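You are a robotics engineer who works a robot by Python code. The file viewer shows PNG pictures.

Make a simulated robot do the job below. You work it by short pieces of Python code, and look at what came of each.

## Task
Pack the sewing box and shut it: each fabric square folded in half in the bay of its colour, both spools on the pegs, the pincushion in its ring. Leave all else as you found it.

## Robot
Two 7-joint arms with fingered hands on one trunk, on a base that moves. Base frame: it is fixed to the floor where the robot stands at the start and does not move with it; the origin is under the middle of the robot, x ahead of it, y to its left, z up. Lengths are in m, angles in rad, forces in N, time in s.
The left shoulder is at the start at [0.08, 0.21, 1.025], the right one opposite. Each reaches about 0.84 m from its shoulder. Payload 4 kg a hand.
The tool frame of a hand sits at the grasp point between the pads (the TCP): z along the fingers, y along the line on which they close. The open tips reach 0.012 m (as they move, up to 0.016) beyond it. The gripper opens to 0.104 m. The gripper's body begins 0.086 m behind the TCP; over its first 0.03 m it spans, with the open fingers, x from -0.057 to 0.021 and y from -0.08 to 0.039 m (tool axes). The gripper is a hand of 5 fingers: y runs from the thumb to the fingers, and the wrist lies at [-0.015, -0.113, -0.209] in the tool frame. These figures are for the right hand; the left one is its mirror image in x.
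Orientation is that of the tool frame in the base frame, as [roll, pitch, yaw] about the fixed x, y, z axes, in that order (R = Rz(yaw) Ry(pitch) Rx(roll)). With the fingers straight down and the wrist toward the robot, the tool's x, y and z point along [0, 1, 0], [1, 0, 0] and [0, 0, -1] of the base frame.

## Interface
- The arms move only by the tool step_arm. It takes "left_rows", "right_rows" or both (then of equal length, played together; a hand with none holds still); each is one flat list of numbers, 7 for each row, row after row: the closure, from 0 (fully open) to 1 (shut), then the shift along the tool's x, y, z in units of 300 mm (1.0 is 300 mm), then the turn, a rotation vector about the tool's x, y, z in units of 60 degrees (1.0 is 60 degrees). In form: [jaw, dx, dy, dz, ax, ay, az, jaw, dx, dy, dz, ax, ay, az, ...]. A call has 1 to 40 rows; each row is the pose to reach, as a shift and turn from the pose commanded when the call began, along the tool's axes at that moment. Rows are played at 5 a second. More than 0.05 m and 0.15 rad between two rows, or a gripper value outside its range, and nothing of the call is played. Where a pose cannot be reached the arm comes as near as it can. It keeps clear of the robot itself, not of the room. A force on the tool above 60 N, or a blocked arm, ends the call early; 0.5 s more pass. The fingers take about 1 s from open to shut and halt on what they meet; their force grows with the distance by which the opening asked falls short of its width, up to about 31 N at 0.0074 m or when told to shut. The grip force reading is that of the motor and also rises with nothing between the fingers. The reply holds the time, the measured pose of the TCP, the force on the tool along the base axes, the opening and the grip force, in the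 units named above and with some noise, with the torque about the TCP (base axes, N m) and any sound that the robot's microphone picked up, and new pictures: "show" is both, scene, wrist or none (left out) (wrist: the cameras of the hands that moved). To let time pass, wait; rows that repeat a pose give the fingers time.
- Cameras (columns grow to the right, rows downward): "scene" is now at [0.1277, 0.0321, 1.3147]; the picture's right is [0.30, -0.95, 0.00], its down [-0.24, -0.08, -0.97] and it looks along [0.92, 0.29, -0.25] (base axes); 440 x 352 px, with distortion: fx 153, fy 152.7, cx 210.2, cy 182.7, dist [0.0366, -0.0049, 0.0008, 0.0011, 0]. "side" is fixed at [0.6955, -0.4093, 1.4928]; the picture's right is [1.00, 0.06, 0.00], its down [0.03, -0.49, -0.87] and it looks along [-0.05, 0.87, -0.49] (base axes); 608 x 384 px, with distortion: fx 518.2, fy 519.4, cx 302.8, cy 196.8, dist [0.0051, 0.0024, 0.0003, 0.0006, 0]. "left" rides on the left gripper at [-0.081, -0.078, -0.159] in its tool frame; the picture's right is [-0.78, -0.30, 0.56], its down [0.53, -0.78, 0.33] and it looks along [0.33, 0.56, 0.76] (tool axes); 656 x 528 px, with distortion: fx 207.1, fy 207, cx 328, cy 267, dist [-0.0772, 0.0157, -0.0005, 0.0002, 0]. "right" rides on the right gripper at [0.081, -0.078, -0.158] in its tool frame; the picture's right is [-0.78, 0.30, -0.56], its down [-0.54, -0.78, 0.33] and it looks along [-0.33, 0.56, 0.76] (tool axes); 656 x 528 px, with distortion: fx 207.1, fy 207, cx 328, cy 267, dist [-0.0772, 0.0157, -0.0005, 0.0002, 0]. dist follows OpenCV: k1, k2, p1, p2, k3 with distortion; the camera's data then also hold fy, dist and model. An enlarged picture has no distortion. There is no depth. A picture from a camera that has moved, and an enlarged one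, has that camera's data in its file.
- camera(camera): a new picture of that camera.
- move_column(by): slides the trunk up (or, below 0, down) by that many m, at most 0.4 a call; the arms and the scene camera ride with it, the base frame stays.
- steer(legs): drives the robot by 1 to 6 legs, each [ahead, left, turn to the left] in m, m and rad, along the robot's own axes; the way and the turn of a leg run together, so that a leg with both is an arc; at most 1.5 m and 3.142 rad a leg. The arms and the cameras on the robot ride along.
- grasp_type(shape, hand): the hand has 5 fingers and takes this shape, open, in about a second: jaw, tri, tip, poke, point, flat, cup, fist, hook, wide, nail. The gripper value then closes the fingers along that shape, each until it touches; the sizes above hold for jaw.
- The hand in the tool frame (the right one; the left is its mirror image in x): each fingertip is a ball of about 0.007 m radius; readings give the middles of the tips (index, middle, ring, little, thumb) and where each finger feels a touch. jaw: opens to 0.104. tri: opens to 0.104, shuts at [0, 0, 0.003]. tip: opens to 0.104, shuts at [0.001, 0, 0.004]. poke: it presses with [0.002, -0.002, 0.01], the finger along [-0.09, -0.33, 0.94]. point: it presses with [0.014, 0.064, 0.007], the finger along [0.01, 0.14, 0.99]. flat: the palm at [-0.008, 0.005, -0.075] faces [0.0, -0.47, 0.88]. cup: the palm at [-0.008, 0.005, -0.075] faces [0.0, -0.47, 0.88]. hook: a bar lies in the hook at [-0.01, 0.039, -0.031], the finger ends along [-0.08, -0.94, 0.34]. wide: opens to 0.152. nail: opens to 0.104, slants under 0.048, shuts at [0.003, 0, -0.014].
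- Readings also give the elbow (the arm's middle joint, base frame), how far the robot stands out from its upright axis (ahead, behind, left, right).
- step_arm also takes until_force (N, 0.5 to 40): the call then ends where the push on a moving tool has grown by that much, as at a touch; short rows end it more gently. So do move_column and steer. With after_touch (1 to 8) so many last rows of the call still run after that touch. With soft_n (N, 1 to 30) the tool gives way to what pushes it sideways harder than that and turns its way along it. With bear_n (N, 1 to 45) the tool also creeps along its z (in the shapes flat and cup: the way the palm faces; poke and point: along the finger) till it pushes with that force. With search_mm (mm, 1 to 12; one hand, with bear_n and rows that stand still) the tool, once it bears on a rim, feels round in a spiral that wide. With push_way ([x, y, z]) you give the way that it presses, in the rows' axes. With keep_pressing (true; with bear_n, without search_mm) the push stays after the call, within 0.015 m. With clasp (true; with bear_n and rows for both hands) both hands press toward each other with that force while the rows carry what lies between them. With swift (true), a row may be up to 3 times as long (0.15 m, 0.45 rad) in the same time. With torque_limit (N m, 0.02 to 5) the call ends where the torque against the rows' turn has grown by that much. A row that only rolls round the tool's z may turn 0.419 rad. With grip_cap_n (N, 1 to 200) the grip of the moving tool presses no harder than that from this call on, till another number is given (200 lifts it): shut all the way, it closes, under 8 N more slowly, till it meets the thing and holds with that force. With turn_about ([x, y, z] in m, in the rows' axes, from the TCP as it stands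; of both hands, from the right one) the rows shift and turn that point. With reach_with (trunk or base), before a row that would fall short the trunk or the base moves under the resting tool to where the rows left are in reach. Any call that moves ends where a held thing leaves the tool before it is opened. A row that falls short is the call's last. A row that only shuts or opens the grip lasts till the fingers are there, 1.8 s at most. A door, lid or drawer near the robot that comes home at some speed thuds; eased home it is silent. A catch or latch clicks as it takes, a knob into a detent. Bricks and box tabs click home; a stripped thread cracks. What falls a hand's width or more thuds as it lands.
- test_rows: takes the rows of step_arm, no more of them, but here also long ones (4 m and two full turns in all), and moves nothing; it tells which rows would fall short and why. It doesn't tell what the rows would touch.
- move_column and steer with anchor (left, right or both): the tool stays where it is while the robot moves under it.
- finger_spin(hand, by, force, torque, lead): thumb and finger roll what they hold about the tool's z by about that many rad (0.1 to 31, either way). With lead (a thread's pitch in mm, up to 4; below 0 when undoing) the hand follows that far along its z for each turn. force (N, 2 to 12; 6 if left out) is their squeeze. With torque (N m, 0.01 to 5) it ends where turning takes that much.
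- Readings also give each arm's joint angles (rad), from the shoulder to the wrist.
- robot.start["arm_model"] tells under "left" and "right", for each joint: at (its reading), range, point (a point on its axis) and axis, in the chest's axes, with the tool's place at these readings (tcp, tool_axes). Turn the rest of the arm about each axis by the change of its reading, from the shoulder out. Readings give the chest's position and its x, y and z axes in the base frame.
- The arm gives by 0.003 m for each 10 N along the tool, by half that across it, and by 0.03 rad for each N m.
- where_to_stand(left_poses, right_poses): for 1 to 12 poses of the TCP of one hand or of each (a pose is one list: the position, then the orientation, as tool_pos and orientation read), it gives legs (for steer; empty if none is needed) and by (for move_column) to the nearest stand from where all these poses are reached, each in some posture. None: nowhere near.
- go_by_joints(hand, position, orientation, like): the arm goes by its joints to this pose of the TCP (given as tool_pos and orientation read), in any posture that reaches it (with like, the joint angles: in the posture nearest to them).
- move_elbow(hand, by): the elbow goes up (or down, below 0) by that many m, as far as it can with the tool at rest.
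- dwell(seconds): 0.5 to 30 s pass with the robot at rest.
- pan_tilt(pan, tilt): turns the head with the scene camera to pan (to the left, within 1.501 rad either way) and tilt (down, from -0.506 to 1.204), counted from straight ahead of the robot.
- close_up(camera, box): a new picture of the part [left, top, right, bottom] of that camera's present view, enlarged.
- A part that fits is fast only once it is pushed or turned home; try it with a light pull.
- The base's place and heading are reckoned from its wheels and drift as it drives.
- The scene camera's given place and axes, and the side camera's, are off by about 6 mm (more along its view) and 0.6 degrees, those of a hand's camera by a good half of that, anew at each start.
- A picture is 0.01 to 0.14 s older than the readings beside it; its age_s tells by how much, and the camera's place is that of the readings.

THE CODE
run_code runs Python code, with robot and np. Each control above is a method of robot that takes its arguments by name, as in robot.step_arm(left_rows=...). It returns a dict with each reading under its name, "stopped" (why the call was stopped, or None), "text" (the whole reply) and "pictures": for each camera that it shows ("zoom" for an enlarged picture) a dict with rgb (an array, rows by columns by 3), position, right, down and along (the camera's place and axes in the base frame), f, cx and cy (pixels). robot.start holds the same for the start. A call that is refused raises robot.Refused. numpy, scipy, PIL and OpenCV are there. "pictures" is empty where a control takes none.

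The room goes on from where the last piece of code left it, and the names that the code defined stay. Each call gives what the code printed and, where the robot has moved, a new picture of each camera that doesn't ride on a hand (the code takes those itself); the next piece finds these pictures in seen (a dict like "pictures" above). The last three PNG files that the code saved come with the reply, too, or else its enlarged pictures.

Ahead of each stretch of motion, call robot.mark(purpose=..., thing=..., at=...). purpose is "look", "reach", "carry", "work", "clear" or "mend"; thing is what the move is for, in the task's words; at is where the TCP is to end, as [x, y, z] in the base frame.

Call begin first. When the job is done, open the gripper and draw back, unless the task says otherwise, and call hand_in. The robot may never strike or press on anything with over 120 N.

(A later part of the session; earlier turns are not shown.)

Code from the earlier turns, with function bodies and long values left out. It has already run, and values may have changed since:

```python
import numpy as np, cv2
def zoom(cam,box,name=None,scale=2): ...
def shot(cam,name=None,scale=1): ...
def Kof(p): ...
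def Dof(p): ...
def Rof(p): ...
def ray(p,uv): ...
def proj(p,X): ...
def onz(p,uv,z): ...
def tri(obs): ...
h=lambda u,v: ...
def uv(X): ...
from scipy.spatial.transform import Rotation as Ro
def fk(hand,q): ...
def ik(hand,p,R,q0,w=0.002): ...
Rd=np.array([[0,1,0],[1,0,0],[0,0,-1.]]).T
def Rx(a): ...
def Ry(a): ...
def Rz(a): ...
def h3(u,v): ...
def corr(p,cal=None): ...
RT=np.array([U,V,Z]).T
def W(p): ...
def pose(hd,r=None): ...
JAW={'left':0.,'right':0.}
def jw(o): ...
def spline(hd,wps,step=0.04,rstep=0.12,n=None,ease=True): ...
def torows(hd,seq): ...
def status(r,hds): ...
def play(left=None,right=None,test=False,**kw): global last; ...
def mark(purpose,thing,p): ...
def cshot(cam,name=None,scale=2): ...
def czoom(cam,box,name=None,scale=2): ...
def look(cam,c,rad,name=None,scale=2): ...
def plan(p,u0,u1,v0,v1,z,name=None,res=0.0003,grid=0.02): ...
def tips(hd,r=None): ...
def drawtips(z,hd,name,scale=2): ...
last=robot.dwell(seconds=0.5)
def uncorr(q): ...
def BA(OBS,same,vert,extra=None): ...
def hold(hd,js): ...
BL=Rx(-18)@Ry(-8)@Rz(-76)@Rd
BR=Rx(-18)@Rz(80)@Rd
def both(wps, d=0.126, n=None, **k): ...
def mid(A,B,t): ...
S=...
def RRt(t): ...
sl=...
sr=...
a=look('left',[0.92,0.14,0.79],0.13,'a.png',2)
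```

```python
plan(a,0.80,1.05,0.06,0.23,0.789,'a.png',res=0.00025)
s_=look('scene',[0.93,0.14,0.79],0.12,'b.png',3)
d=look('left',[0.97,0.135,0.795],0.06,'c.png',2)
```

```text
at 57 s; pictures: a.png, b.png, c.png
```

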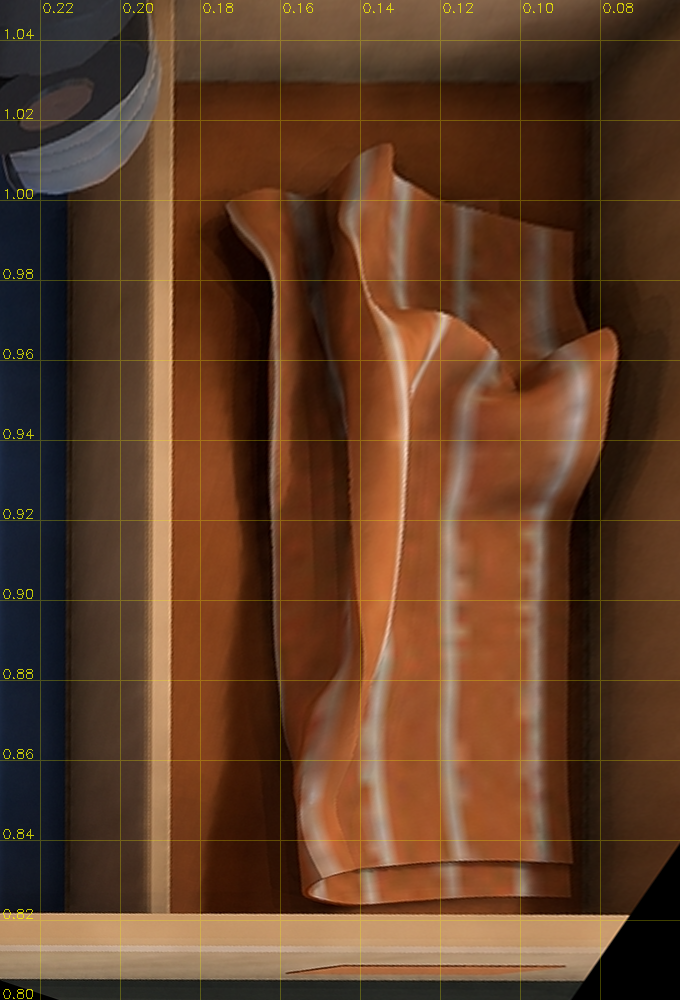

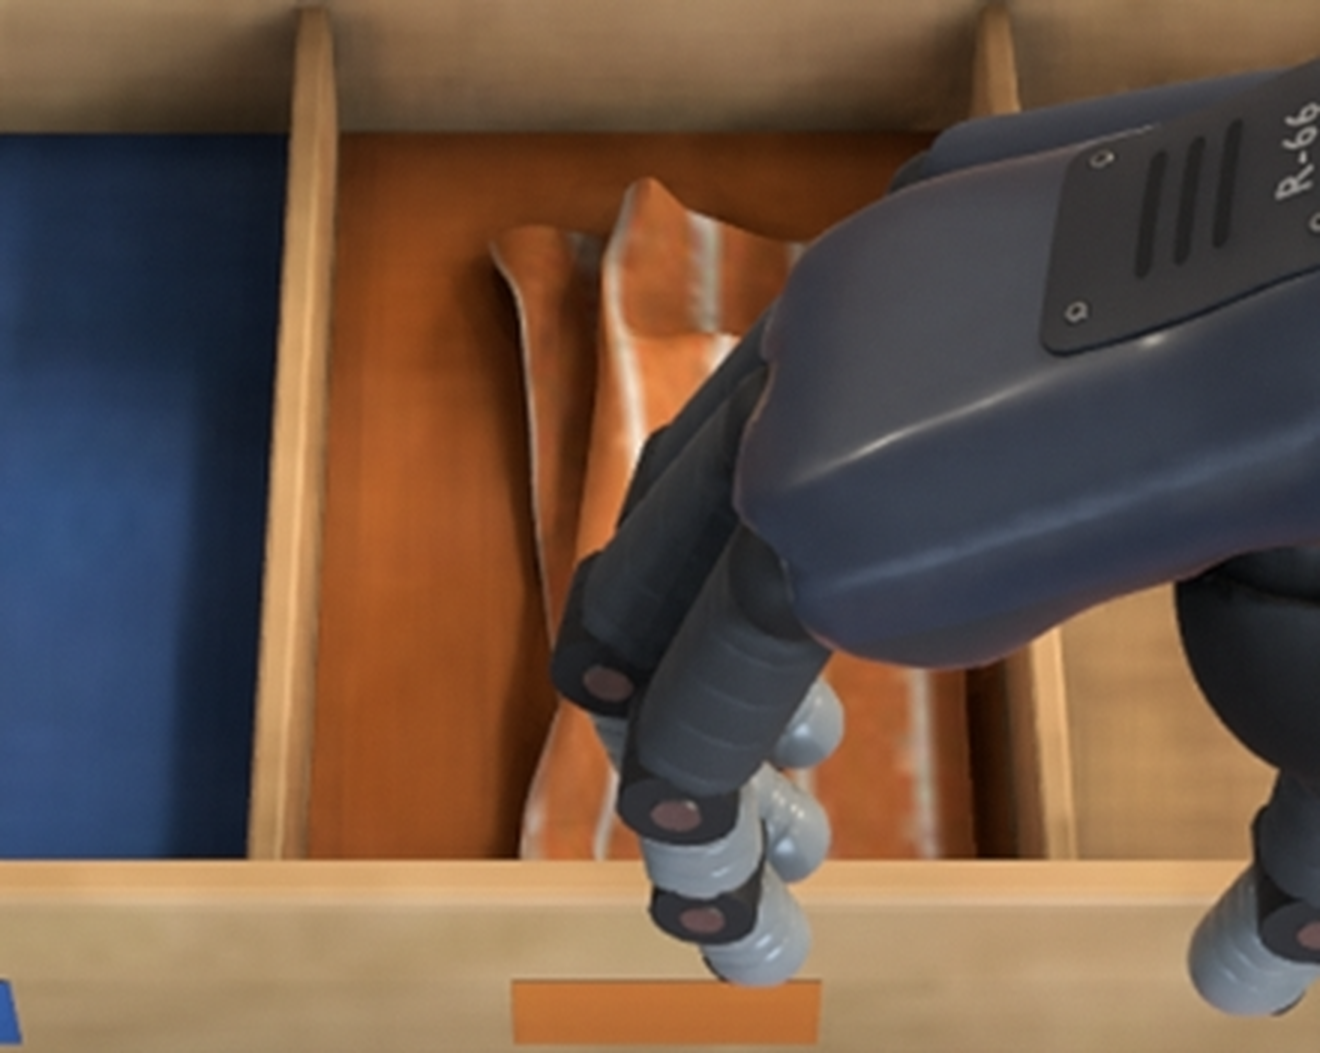

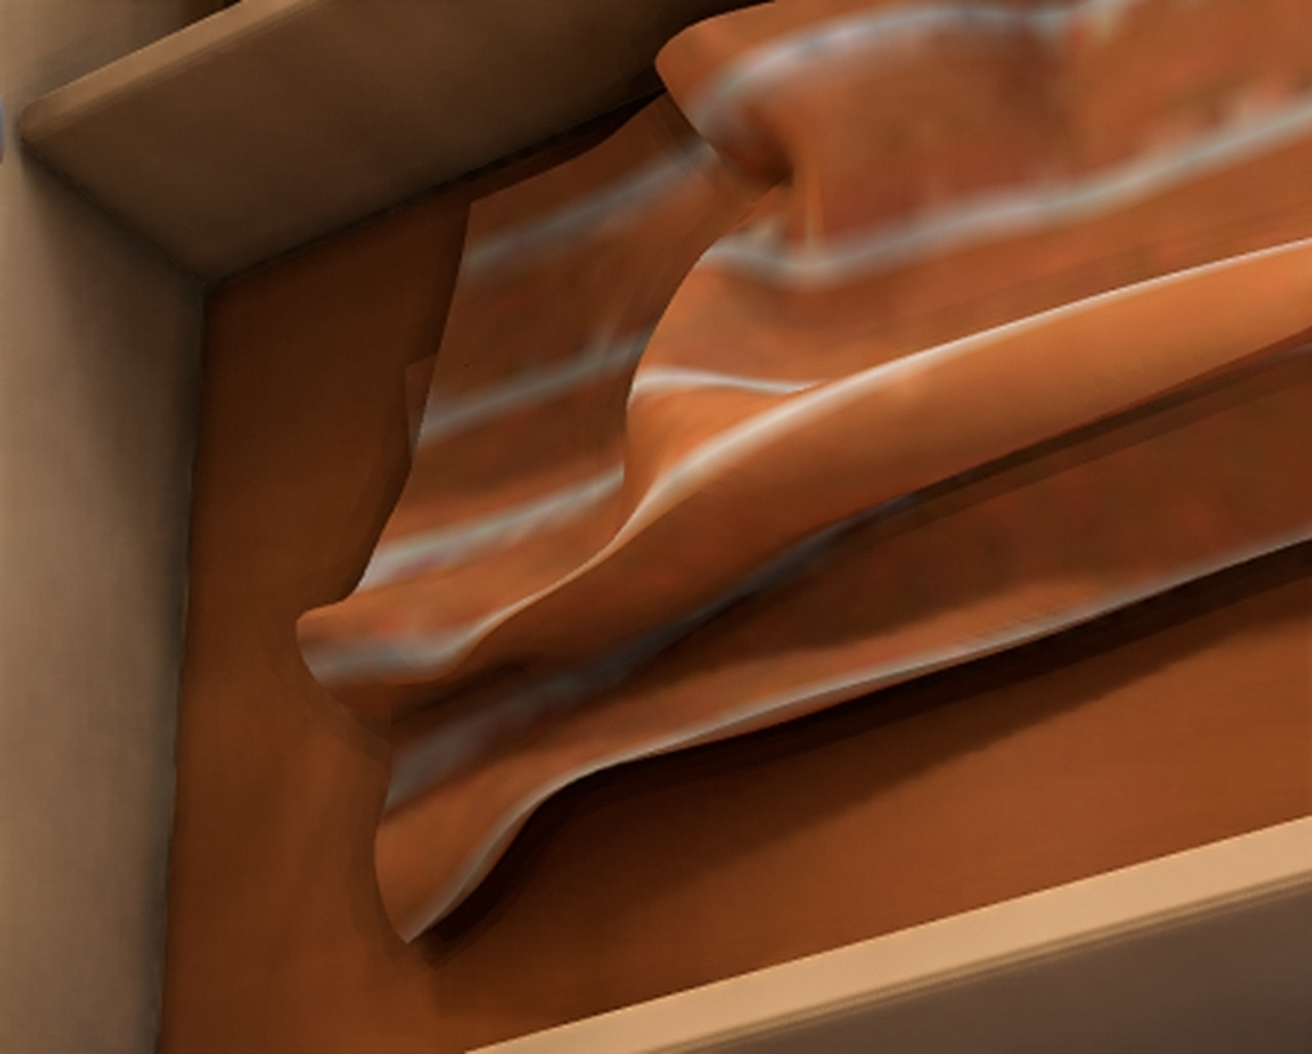

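```python
SM=Ry(-15)@Rz(-82)@Rd@Rx(-1)
mark('mend','orange fabric square',[0.976,0.136,0.80])
sl=spline('left',[([0.955,0.165,0.89],mid(BL,SM,.8),jw(0.042)),([0.975,0.143,0.835],SM,jw(0.04)),([0.976,0.142,0.818],SM,jw(0.038))],step=0.03)
play(left=sl,test=True)
r=play(left=sl);print(tips('left'))
a=look('left',[0.97,0.14,0.795],0.07,'a.png',2);c=look('side',[0.96,0.14,0.81],0.09,'c.png');
```

```text
9 rows: every row is in reach
left fingertips at the last pose, as now bent (base frame): [[0.885, 0.422, 0.813], [0.899, 0.43, 0.818], [0.912, 0.436, 0.826], [0.924, 0.441, 0.841], [0.861, 0.483, 0.812]]
t 59.3 stopped None chest z 1.1454
left p [0.9761 0.1389 0.8177] rot [ 14.6  -3.  -82.5] F [-0.6 -1.5  0. ] open 0.0387 grip 0.0 q [0.133, 1.265, -1.386, 0.661, 1.773, -0.874, -1.234] elbow [0.67 0.43 1.05]
  > left joints allow a turn about the tool's z of: [0.349, -0.349]
[[0.975  0.1118 0.8138]
 [0.9907 0.1148 0.818 ]
 [1.0055 0.1158 0.826 ]
 [1.0177 0.1179 0.8417]
 [0.9739 0.1646 0.8132]]
at 59 s; pictures: scene, side, a.png, c.png
```

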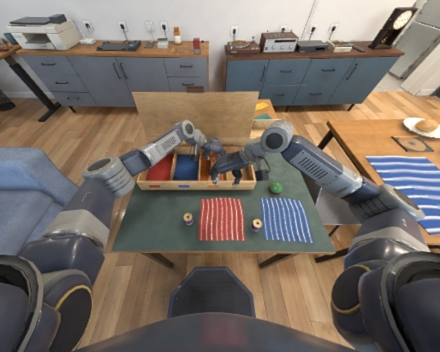

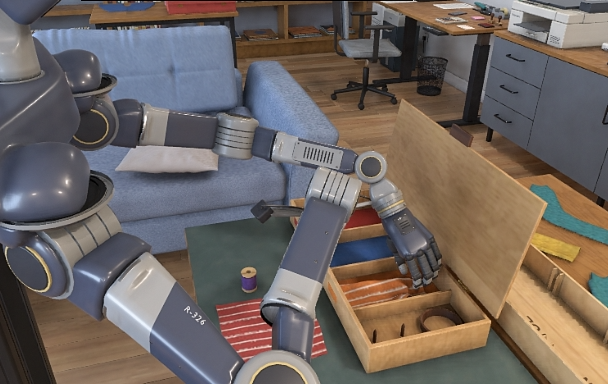

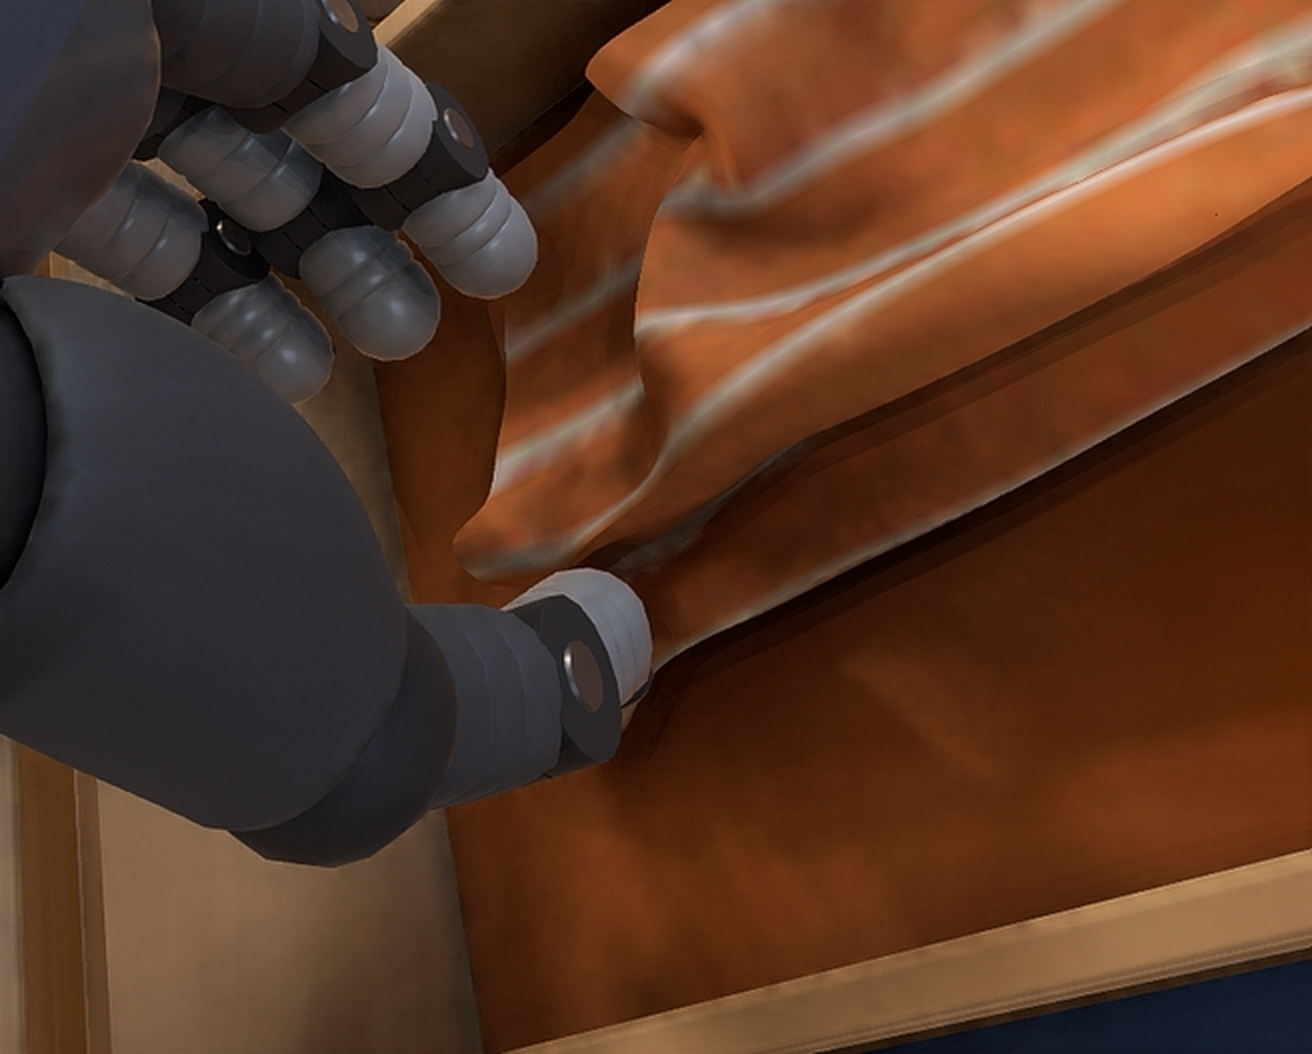

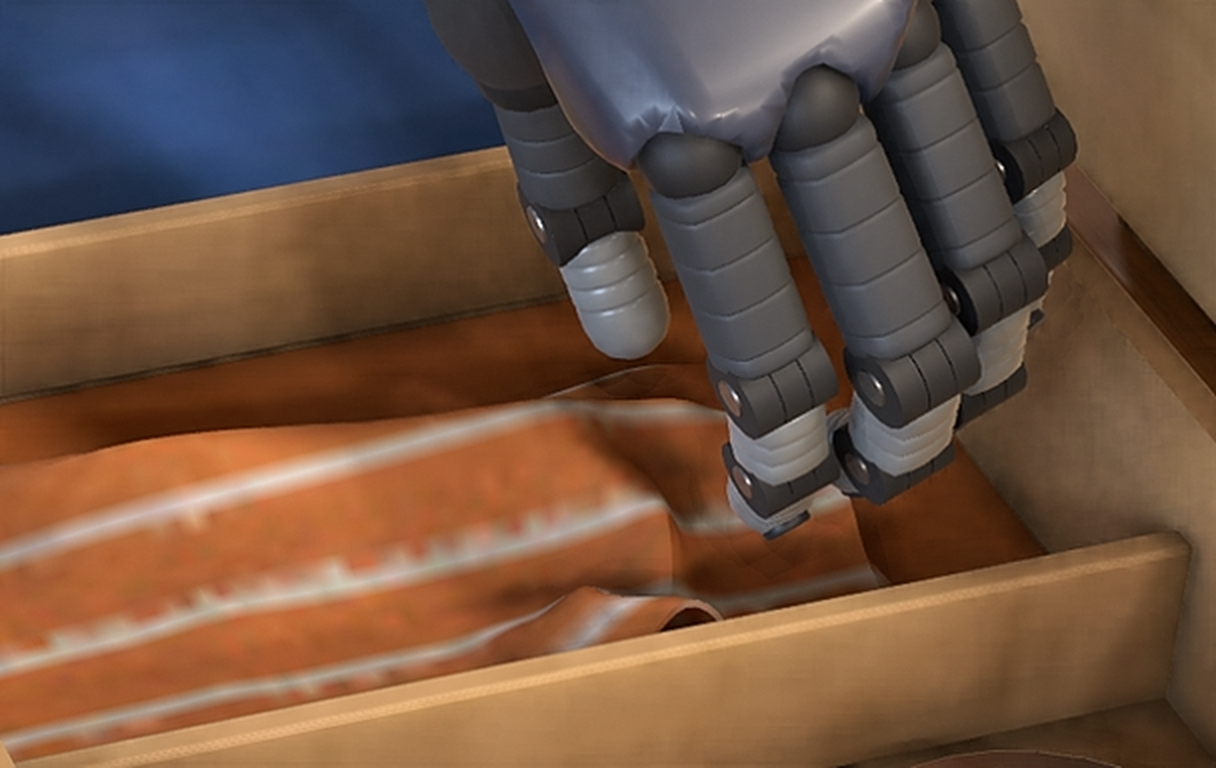

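```python
mark('mend','orange fabric square',[0.977,0.150,0.798])
r=play(left=[([0.976,0.137,0.810],SM,jw(0.031)),([0.976,0.1345,0.804],SM,jw(0.025)),([0.976,0.1345,0.803],SM,jw(0.025))])
r=play(left=hold('left',[JAW['left']]*4),bear_n=3);print(tips('left'))
a=look('left',[0.97,0.14,0.795],0.07,'a.png',1)
p,R=pose('left')
r=play(left=[(p+[0,d/2,0],R,jw(0.025+d)) for d in (0.008,0.016,0.024,0.030,0.030)],bear_n=3);print(tips('left'))
a=look('left',[0.95,0.14,0.795],0.09,'b.png',2);c=look('side',[0.94,0.14,0.81],0.11,'c.png');
```

```text
t 60.4 stopped None chest z 1.1461
left p [0.9752 0.1345 0.8032] rot [ 15.   -3.2 -82.5] F [-0.7 -0.9 -0.6] open 0.0281 grip 2.9 q [0.11, 1.239, -1.379, 0.635, 1.766, -0.85, -1.257] elbow [0.67 0.41 1.04]
  > left joints allow a turn about the tool's z of: [0.349, -0.349]
t 61.6 stopped None chest z 1.1453
left p [0.9757 0.135  0.7998] rot [ 15.1  -3.2 -82.5] F [-0.4  0.   2.7] open 0.0236 grip 0.2 q [0.101, 1.234, -1.372, 0.618, 1.768, -0.848, -1.271] elbow [0.67 0.41 1.04]
  > left_mean force: [-0.28, 0.32, 0.7]
  > left_touch: [-, -, -, -, [-0.0039, -0.0237, 0.0118]]
  > right_mean force: [0.12, 0.25, 0.02]
  > left joints allow a turn about the tool's z of: [0.349, -0.349]
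[[0.9737 0.1153 0.7959]
 [0.99   0.1175 0.8   ]
 [1.004  0.1194 0.8078]
 [1.016  0.1191 0.8239]
 [0.9736 0.1557 0.7964]]
t 63.1 stopped None chest z 1.1452
left p [0.976  0.1518 0.799 ] rot [ 15.   -2.8 -82.5] F [-0.   1.1  3.9] open 0.0519 grip 6.5 q [0.14, 1.229, -1.367, 0.639, 1.759, -0.864, -1.285] elbow [0.66 0.42 1.04]
  > left_touch: [-, -, -, -, [-0.003, -0.0382, 0.0113]]
  > left joints allow a turn about the tool's z of: [0.349, -0.349]
[[0.976  0.118  0.7957]
 [0.9918 0.1214 0.7999]
 [1.0062 0.1242 0.808 ]
 [1.0176 0.1261 0.8227]
 [0.9739 0.1855 0.7946]]
at 64 s; pictures: scene, side, a.png, b.png, c.png
```

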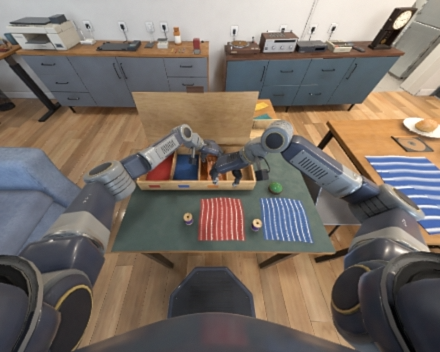

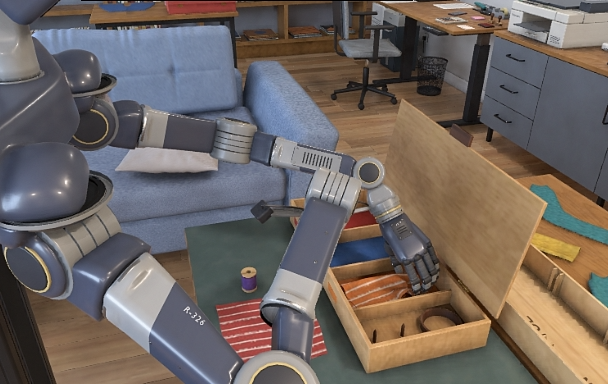

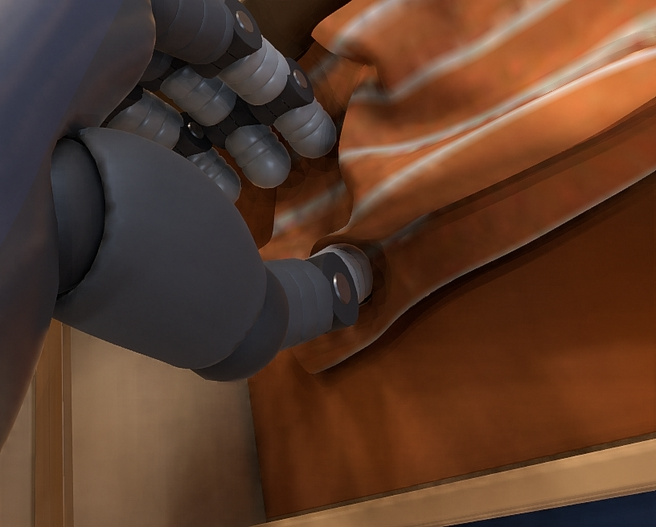

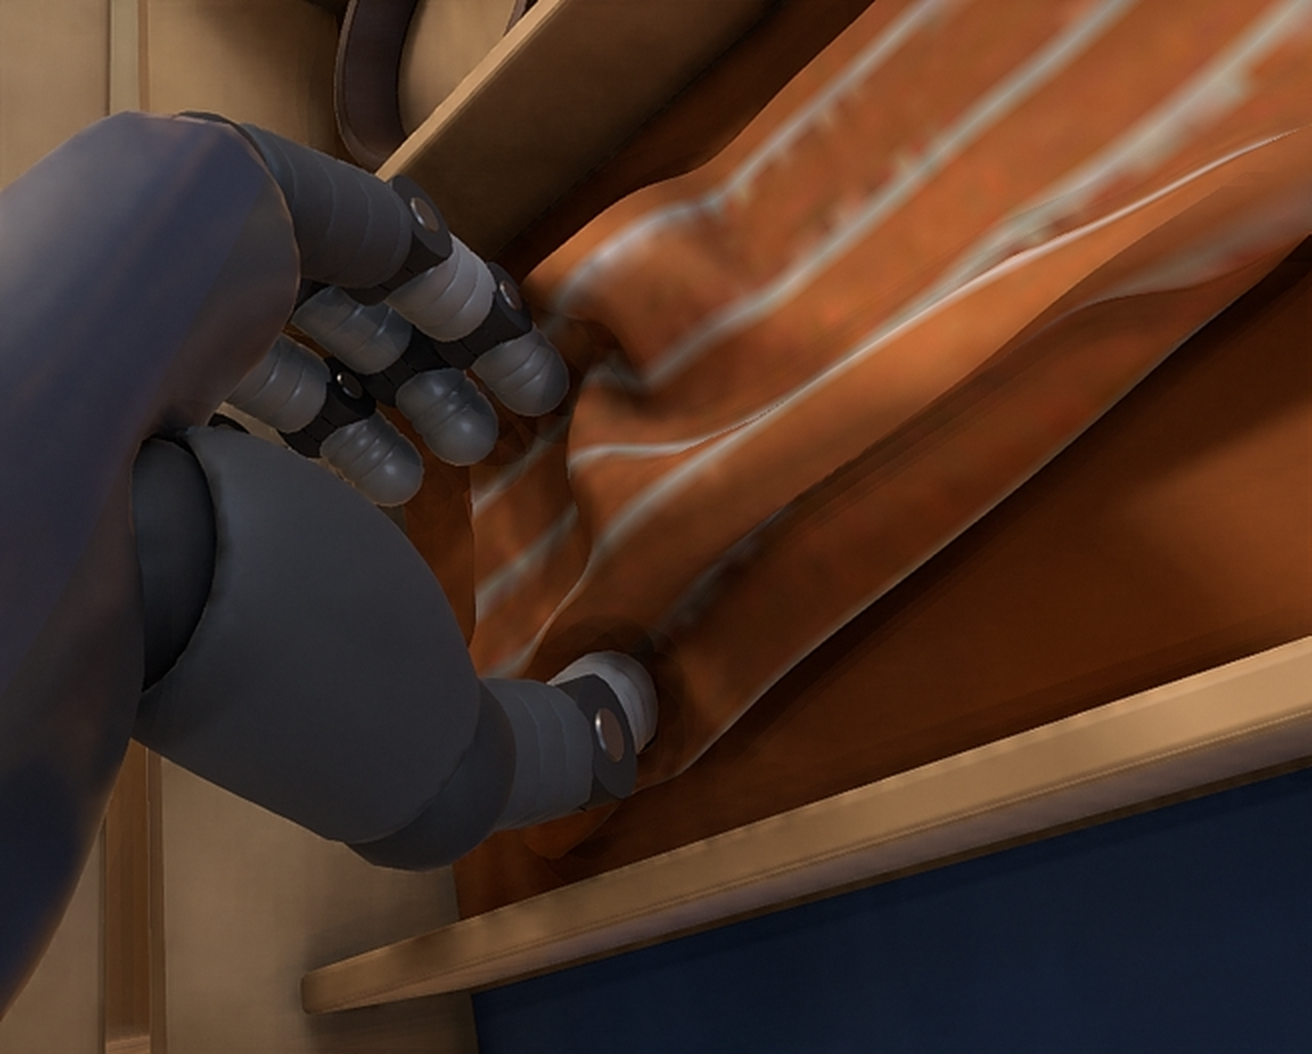

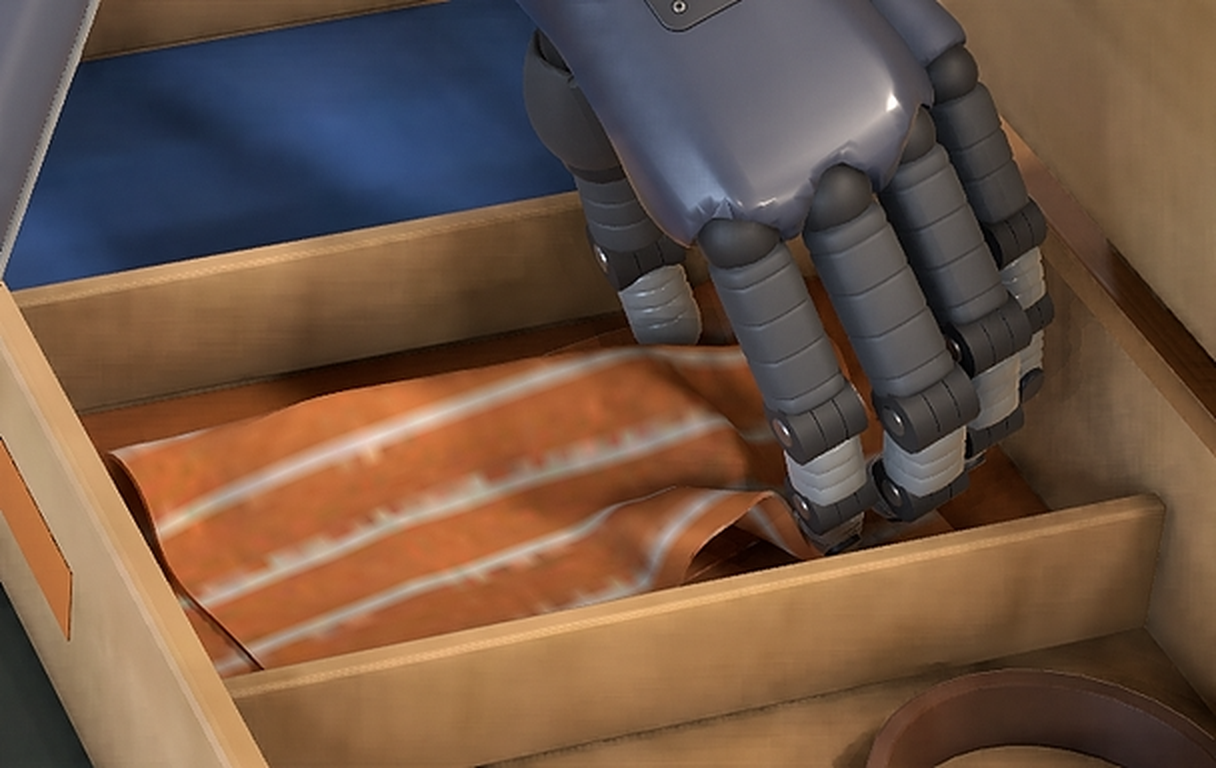

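```python
c=cshot('left');plan(a,0.86,1.05,0.06,0.23,0.789,'a.png',res=0.00025)
s_=look('scene',[0.95,0.14,0.79],0.10,'b.png',3)
b=look('right',[0.94,0.12,0.79],0.10,'c.png',2)
```

```text
at 64 s; pictures: a.png, b.png, c.png
```

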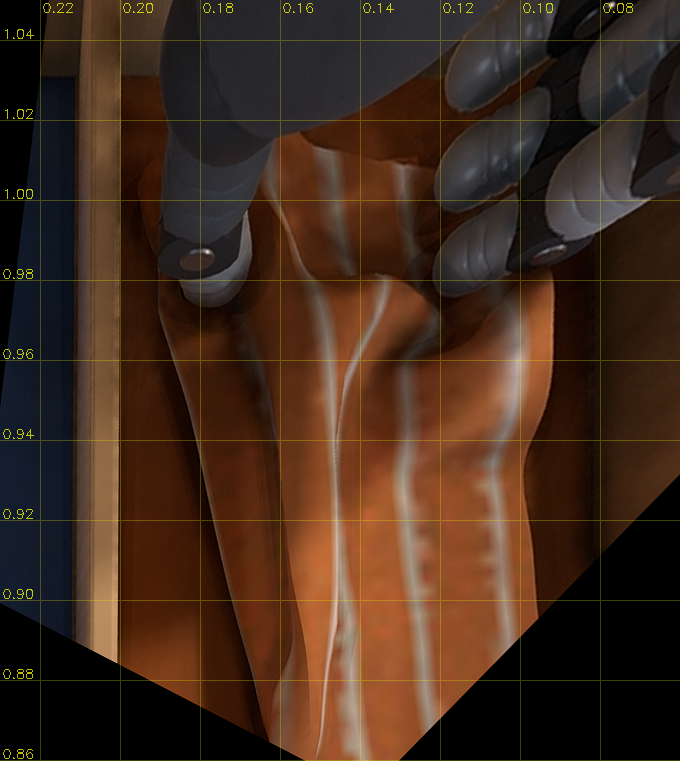

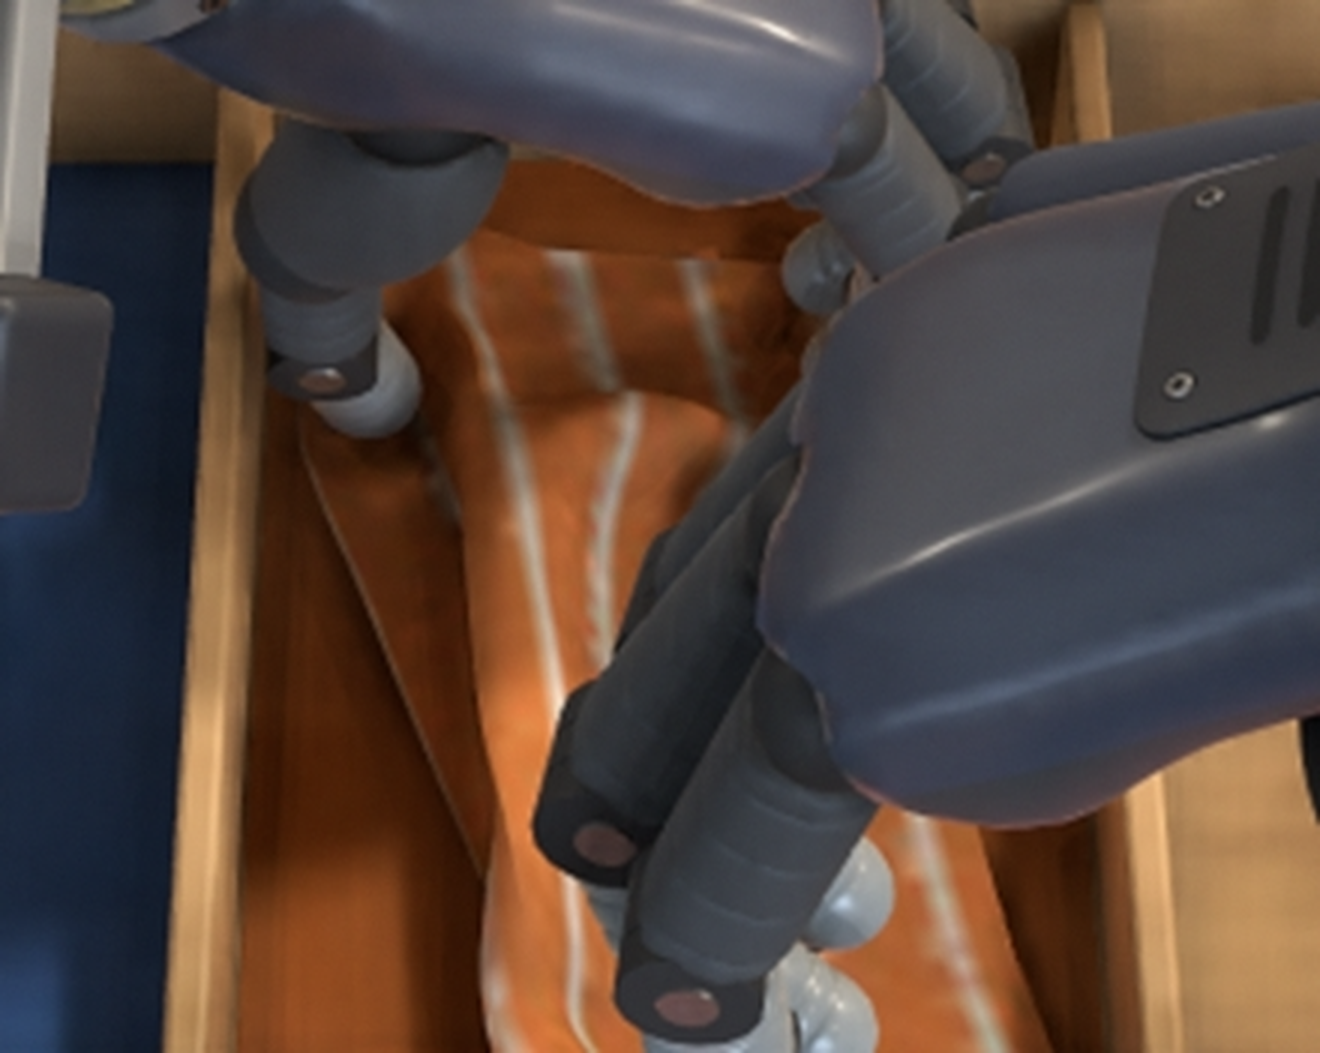

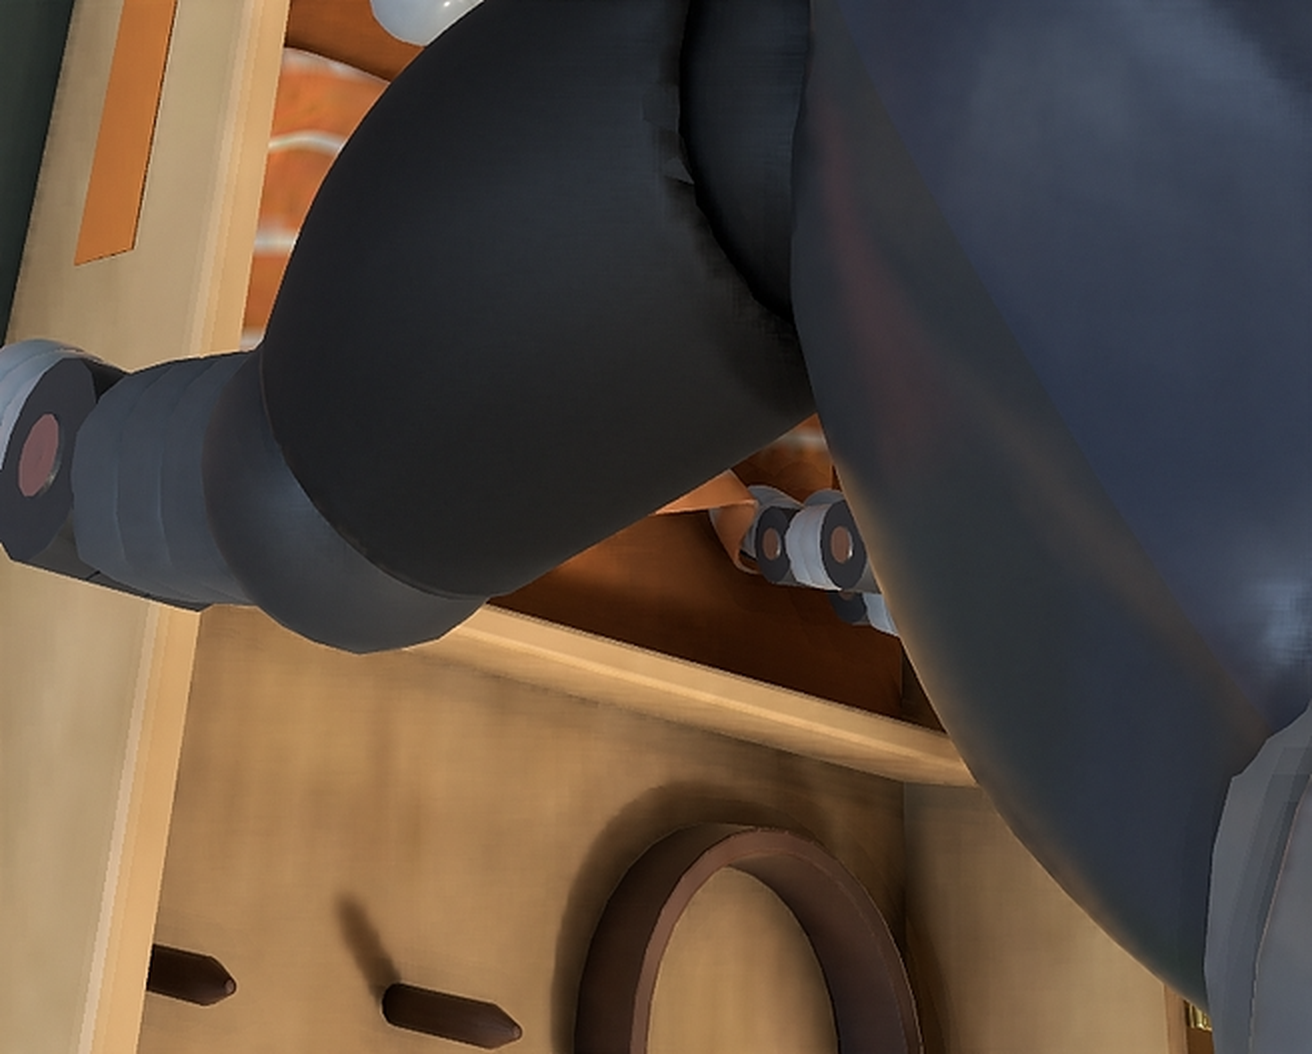

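```python
def by_tips(T,I,z,lean,pitch):
    T=np.array(T,float);I=np.array(I,float);d=I-T;dist=np.linalg.norm(d);y=np.sqrt(dist**2-0.006**2)
    yaw=np.degrees(np.arctan2(d[1],d[0])+np.arctan2(0.006,y))
    R=Rz(yaw)@Rx(-lean)@Rd@Rx(pitch)   # left hand, leaning to its index side
    R=Rz(yaw)@Rx(lean)@Rd@Rx(pitch) if (R@np.array([1,0,0]))[2]<0 else R
    t=R@np.array([0,-y/2,0.0025]);return np.r_[T-t[:2],z],R,jw(y-0.014)
p,R=pose('left')
sq=[by_tips([0.9715,0.185],[0.976,0.120],p[2]+0.001,15,-4),by_tips([0.968,0.184],[0.976,0.126],p[2]+0.0015,16,-5),by_tips([0.964,0.183],[0.977,0.134],p[2]+0.0015,17,-5),by_tips([0.964,0.183],[0.977,0.134],p[2],17,-1),by_tips([0.964,0.183],[0.977,0.134],p[2],17,2),by_tips([0.964,0.183],[0.977,0.134],p[2],17,2),by_tips([0.964,0.183],[0.977,0.134],p[2],17,2)]
for q in sq[:5]:print(q[0],Ro.from_matrix(q[1]@Rd.T).as_euler('xyz',degrees=True).round(1),q[2])
mark('mend','orange fabric square',sq[-1][0])
r=play(left=sq,bear_n=5);print(tips('left'),'moment',RT.T@np.array(r['left_moment']))
a=look('left',[0.95,0.14,0.795],0.09,'b.png',2);c=look('side',[0.94,0.14,0.81],0.11,'c.png');
```

```text
[0.9755 0.153  0.8   ] [ 15.   -3.9 -81.8] 0.5107814131418065
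[0.9735 0.1557 0.8005] [ 16.1  -4.8 -77.6] 0.5746069315938063
[0.9719 0.1594 0.8005] [ 17.1  -4.8 -69.8] 0.6505879635133378
[0.9725 0.1593 0.799 ] [ 17.   -1.  -68.6] 0.6505879635133378
[0.9729 0.1594 0.799 ] [ 17.    1.9 -67.8] 0.6505879635133378
t 65.8 stopped None chest z 1.1452
left p [0.9749 0.1543 0.8012] rot [ 17.1   0.9 -68.1] F [-1.2 -0.7  7.1] open 0.0274 grip 1.1 q [0.188, 1.272, -1.548, 0.843, 1.47, -0.71, -0.698] elbow [0.66 0.44 1.06]
  > left_mean force: [0.2, -1.51, 6.48]
  > right_mean force: [-0.16, 0.07, -0.11]
  > left joints allow a turn about the tool's z of: [0.524, -0.175]
[[0.9773 0.1349 0.7956]
 [0.9934 0.1401 0.8004]
 [1.0045 0.1496 0.8091]
 [1.0162 0.1518 0.8253]
 [0.9683 0.1732 0.7995]] moment [-0.1585 -0.0294 -0.02  ]
at 66 s; pictures: scene, side, b.png, c.png
```

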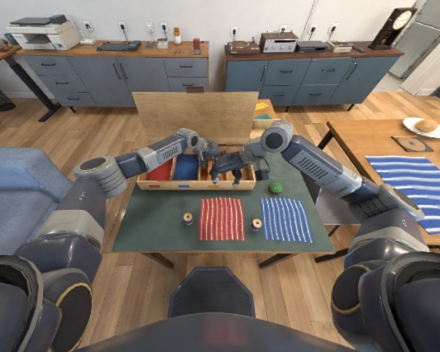

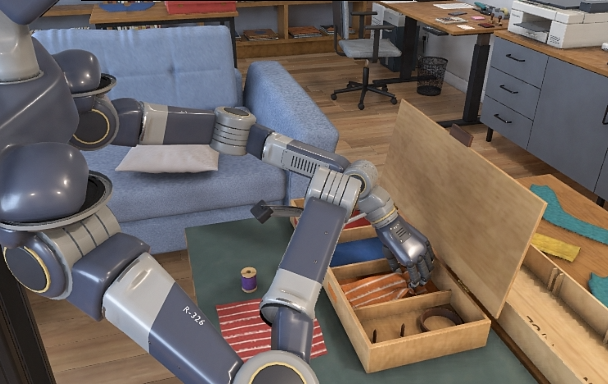

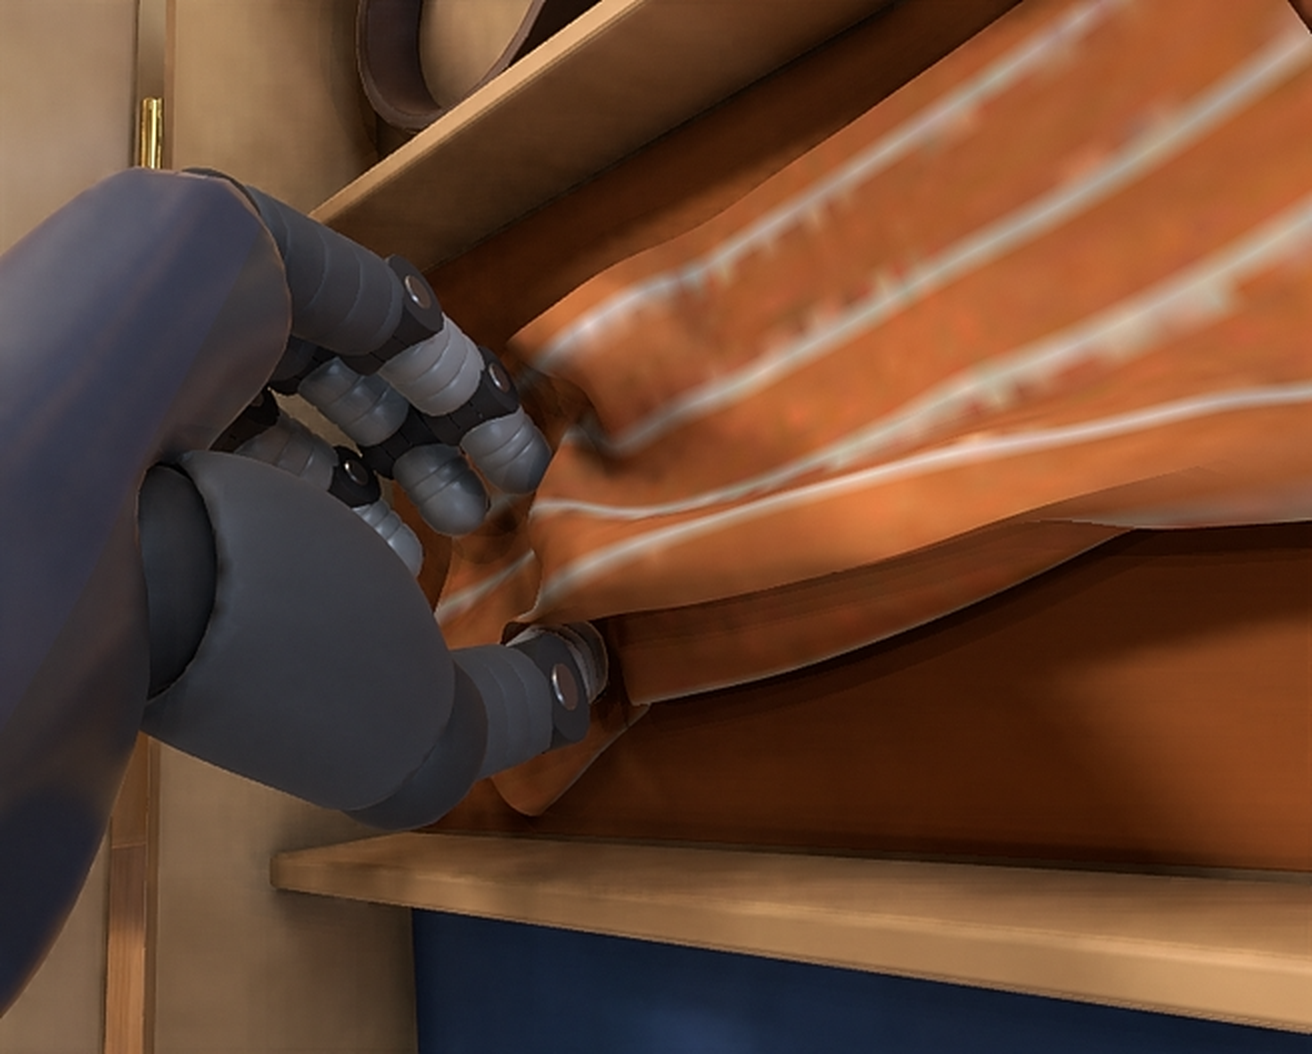

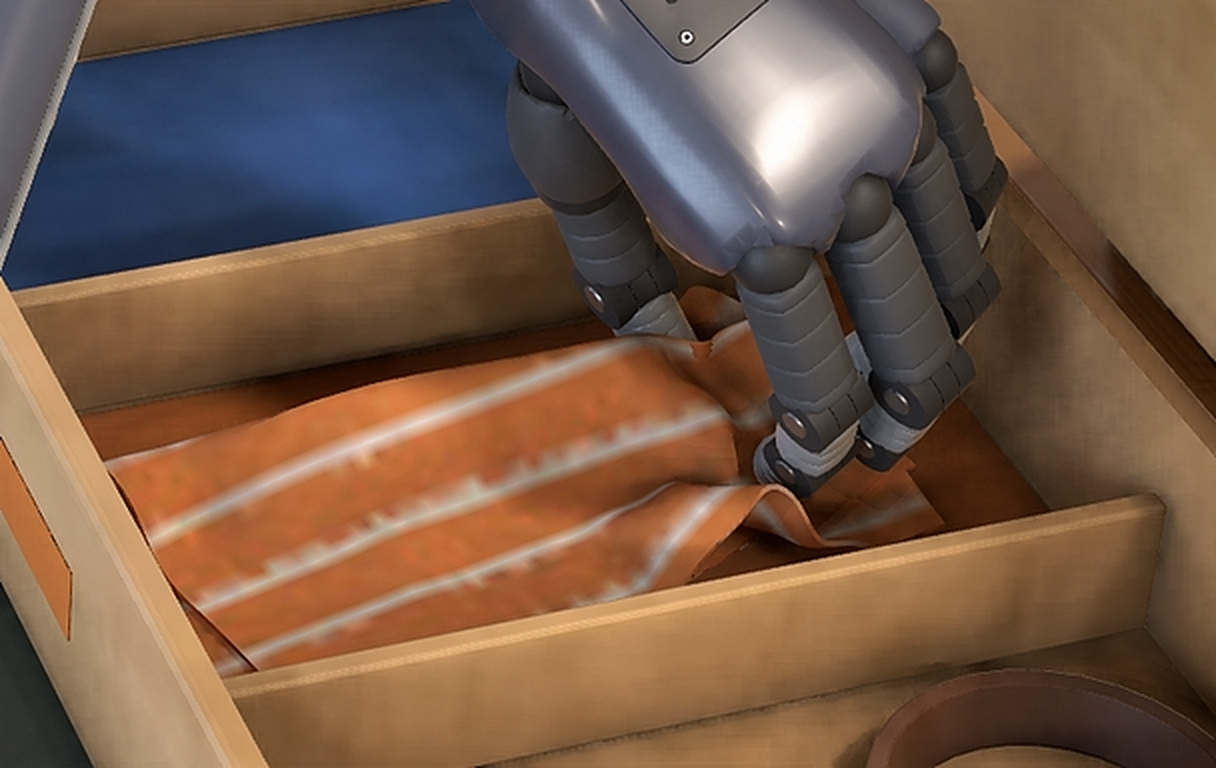

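```python
p,R=pose('left');z=p[2]
sq=[by_tips([0.968,0.174],[0.977,0.1345],z-0.001,17,-2.0),by_tips([0.968,0.178],[0.978,0.130],z-0.001,17,-2.5),by_tips([0.968,0.181],[0.979,0.123],z-0.001,17,-2.5),by_tips([0.968,0.183],[0.980,0.116],z-0.001,17,-2.3),by_tips([0.968,0.184],[0.981,0.110],z-0.001,17,-2.0),by_tips([0.968,0.184],[0.981,0.110],z-0.001,17,-2.0)]
mark('mend','orange fabric square',sq[-1][0])
r=play(left=sq,bear_n=5,grip_cap_n=14);print(tips('left'),'moment',RT.T@np.array(r['left_moment']))
a=look('left',[0.95,0.14,0.795],0.09,'b.png',2);c=look('side',[0.94,0.14,0.81],0.11,'c.png');
```

```text
t 67.5 stopped None chest z 1.1452
left p [0.9749 0.1492 0.7987] rot [ 16.8  -1.2 -75.9] F [-1.2 -0.   4.9] open 0.0635 grip 13.7 q [0.178, 1.23, -1.443, 0.77, 1.602, -0.757, -1.011] elbow [0.66 0.44 1.04]
  > left_touch: [[-0.0101, 0.0425, 0.0114], -, -, -, [-0.003, -0.045, 0.0111]]
  > left joints allow a turn about the tool's z of: [0.524, -0.175]
[[0.98   0.109  0.7939]
 [0.9956 0.1174 0.799 ]
 [1.0079 0.1217 0.8056]
 [1.0187 0.1248 0.8235]
 [0.9667 0.1879 0.7955]] moment [0.067  0.0402 0.01  ]
at 68 s; pictures: scene, side, b.png, c.png
```

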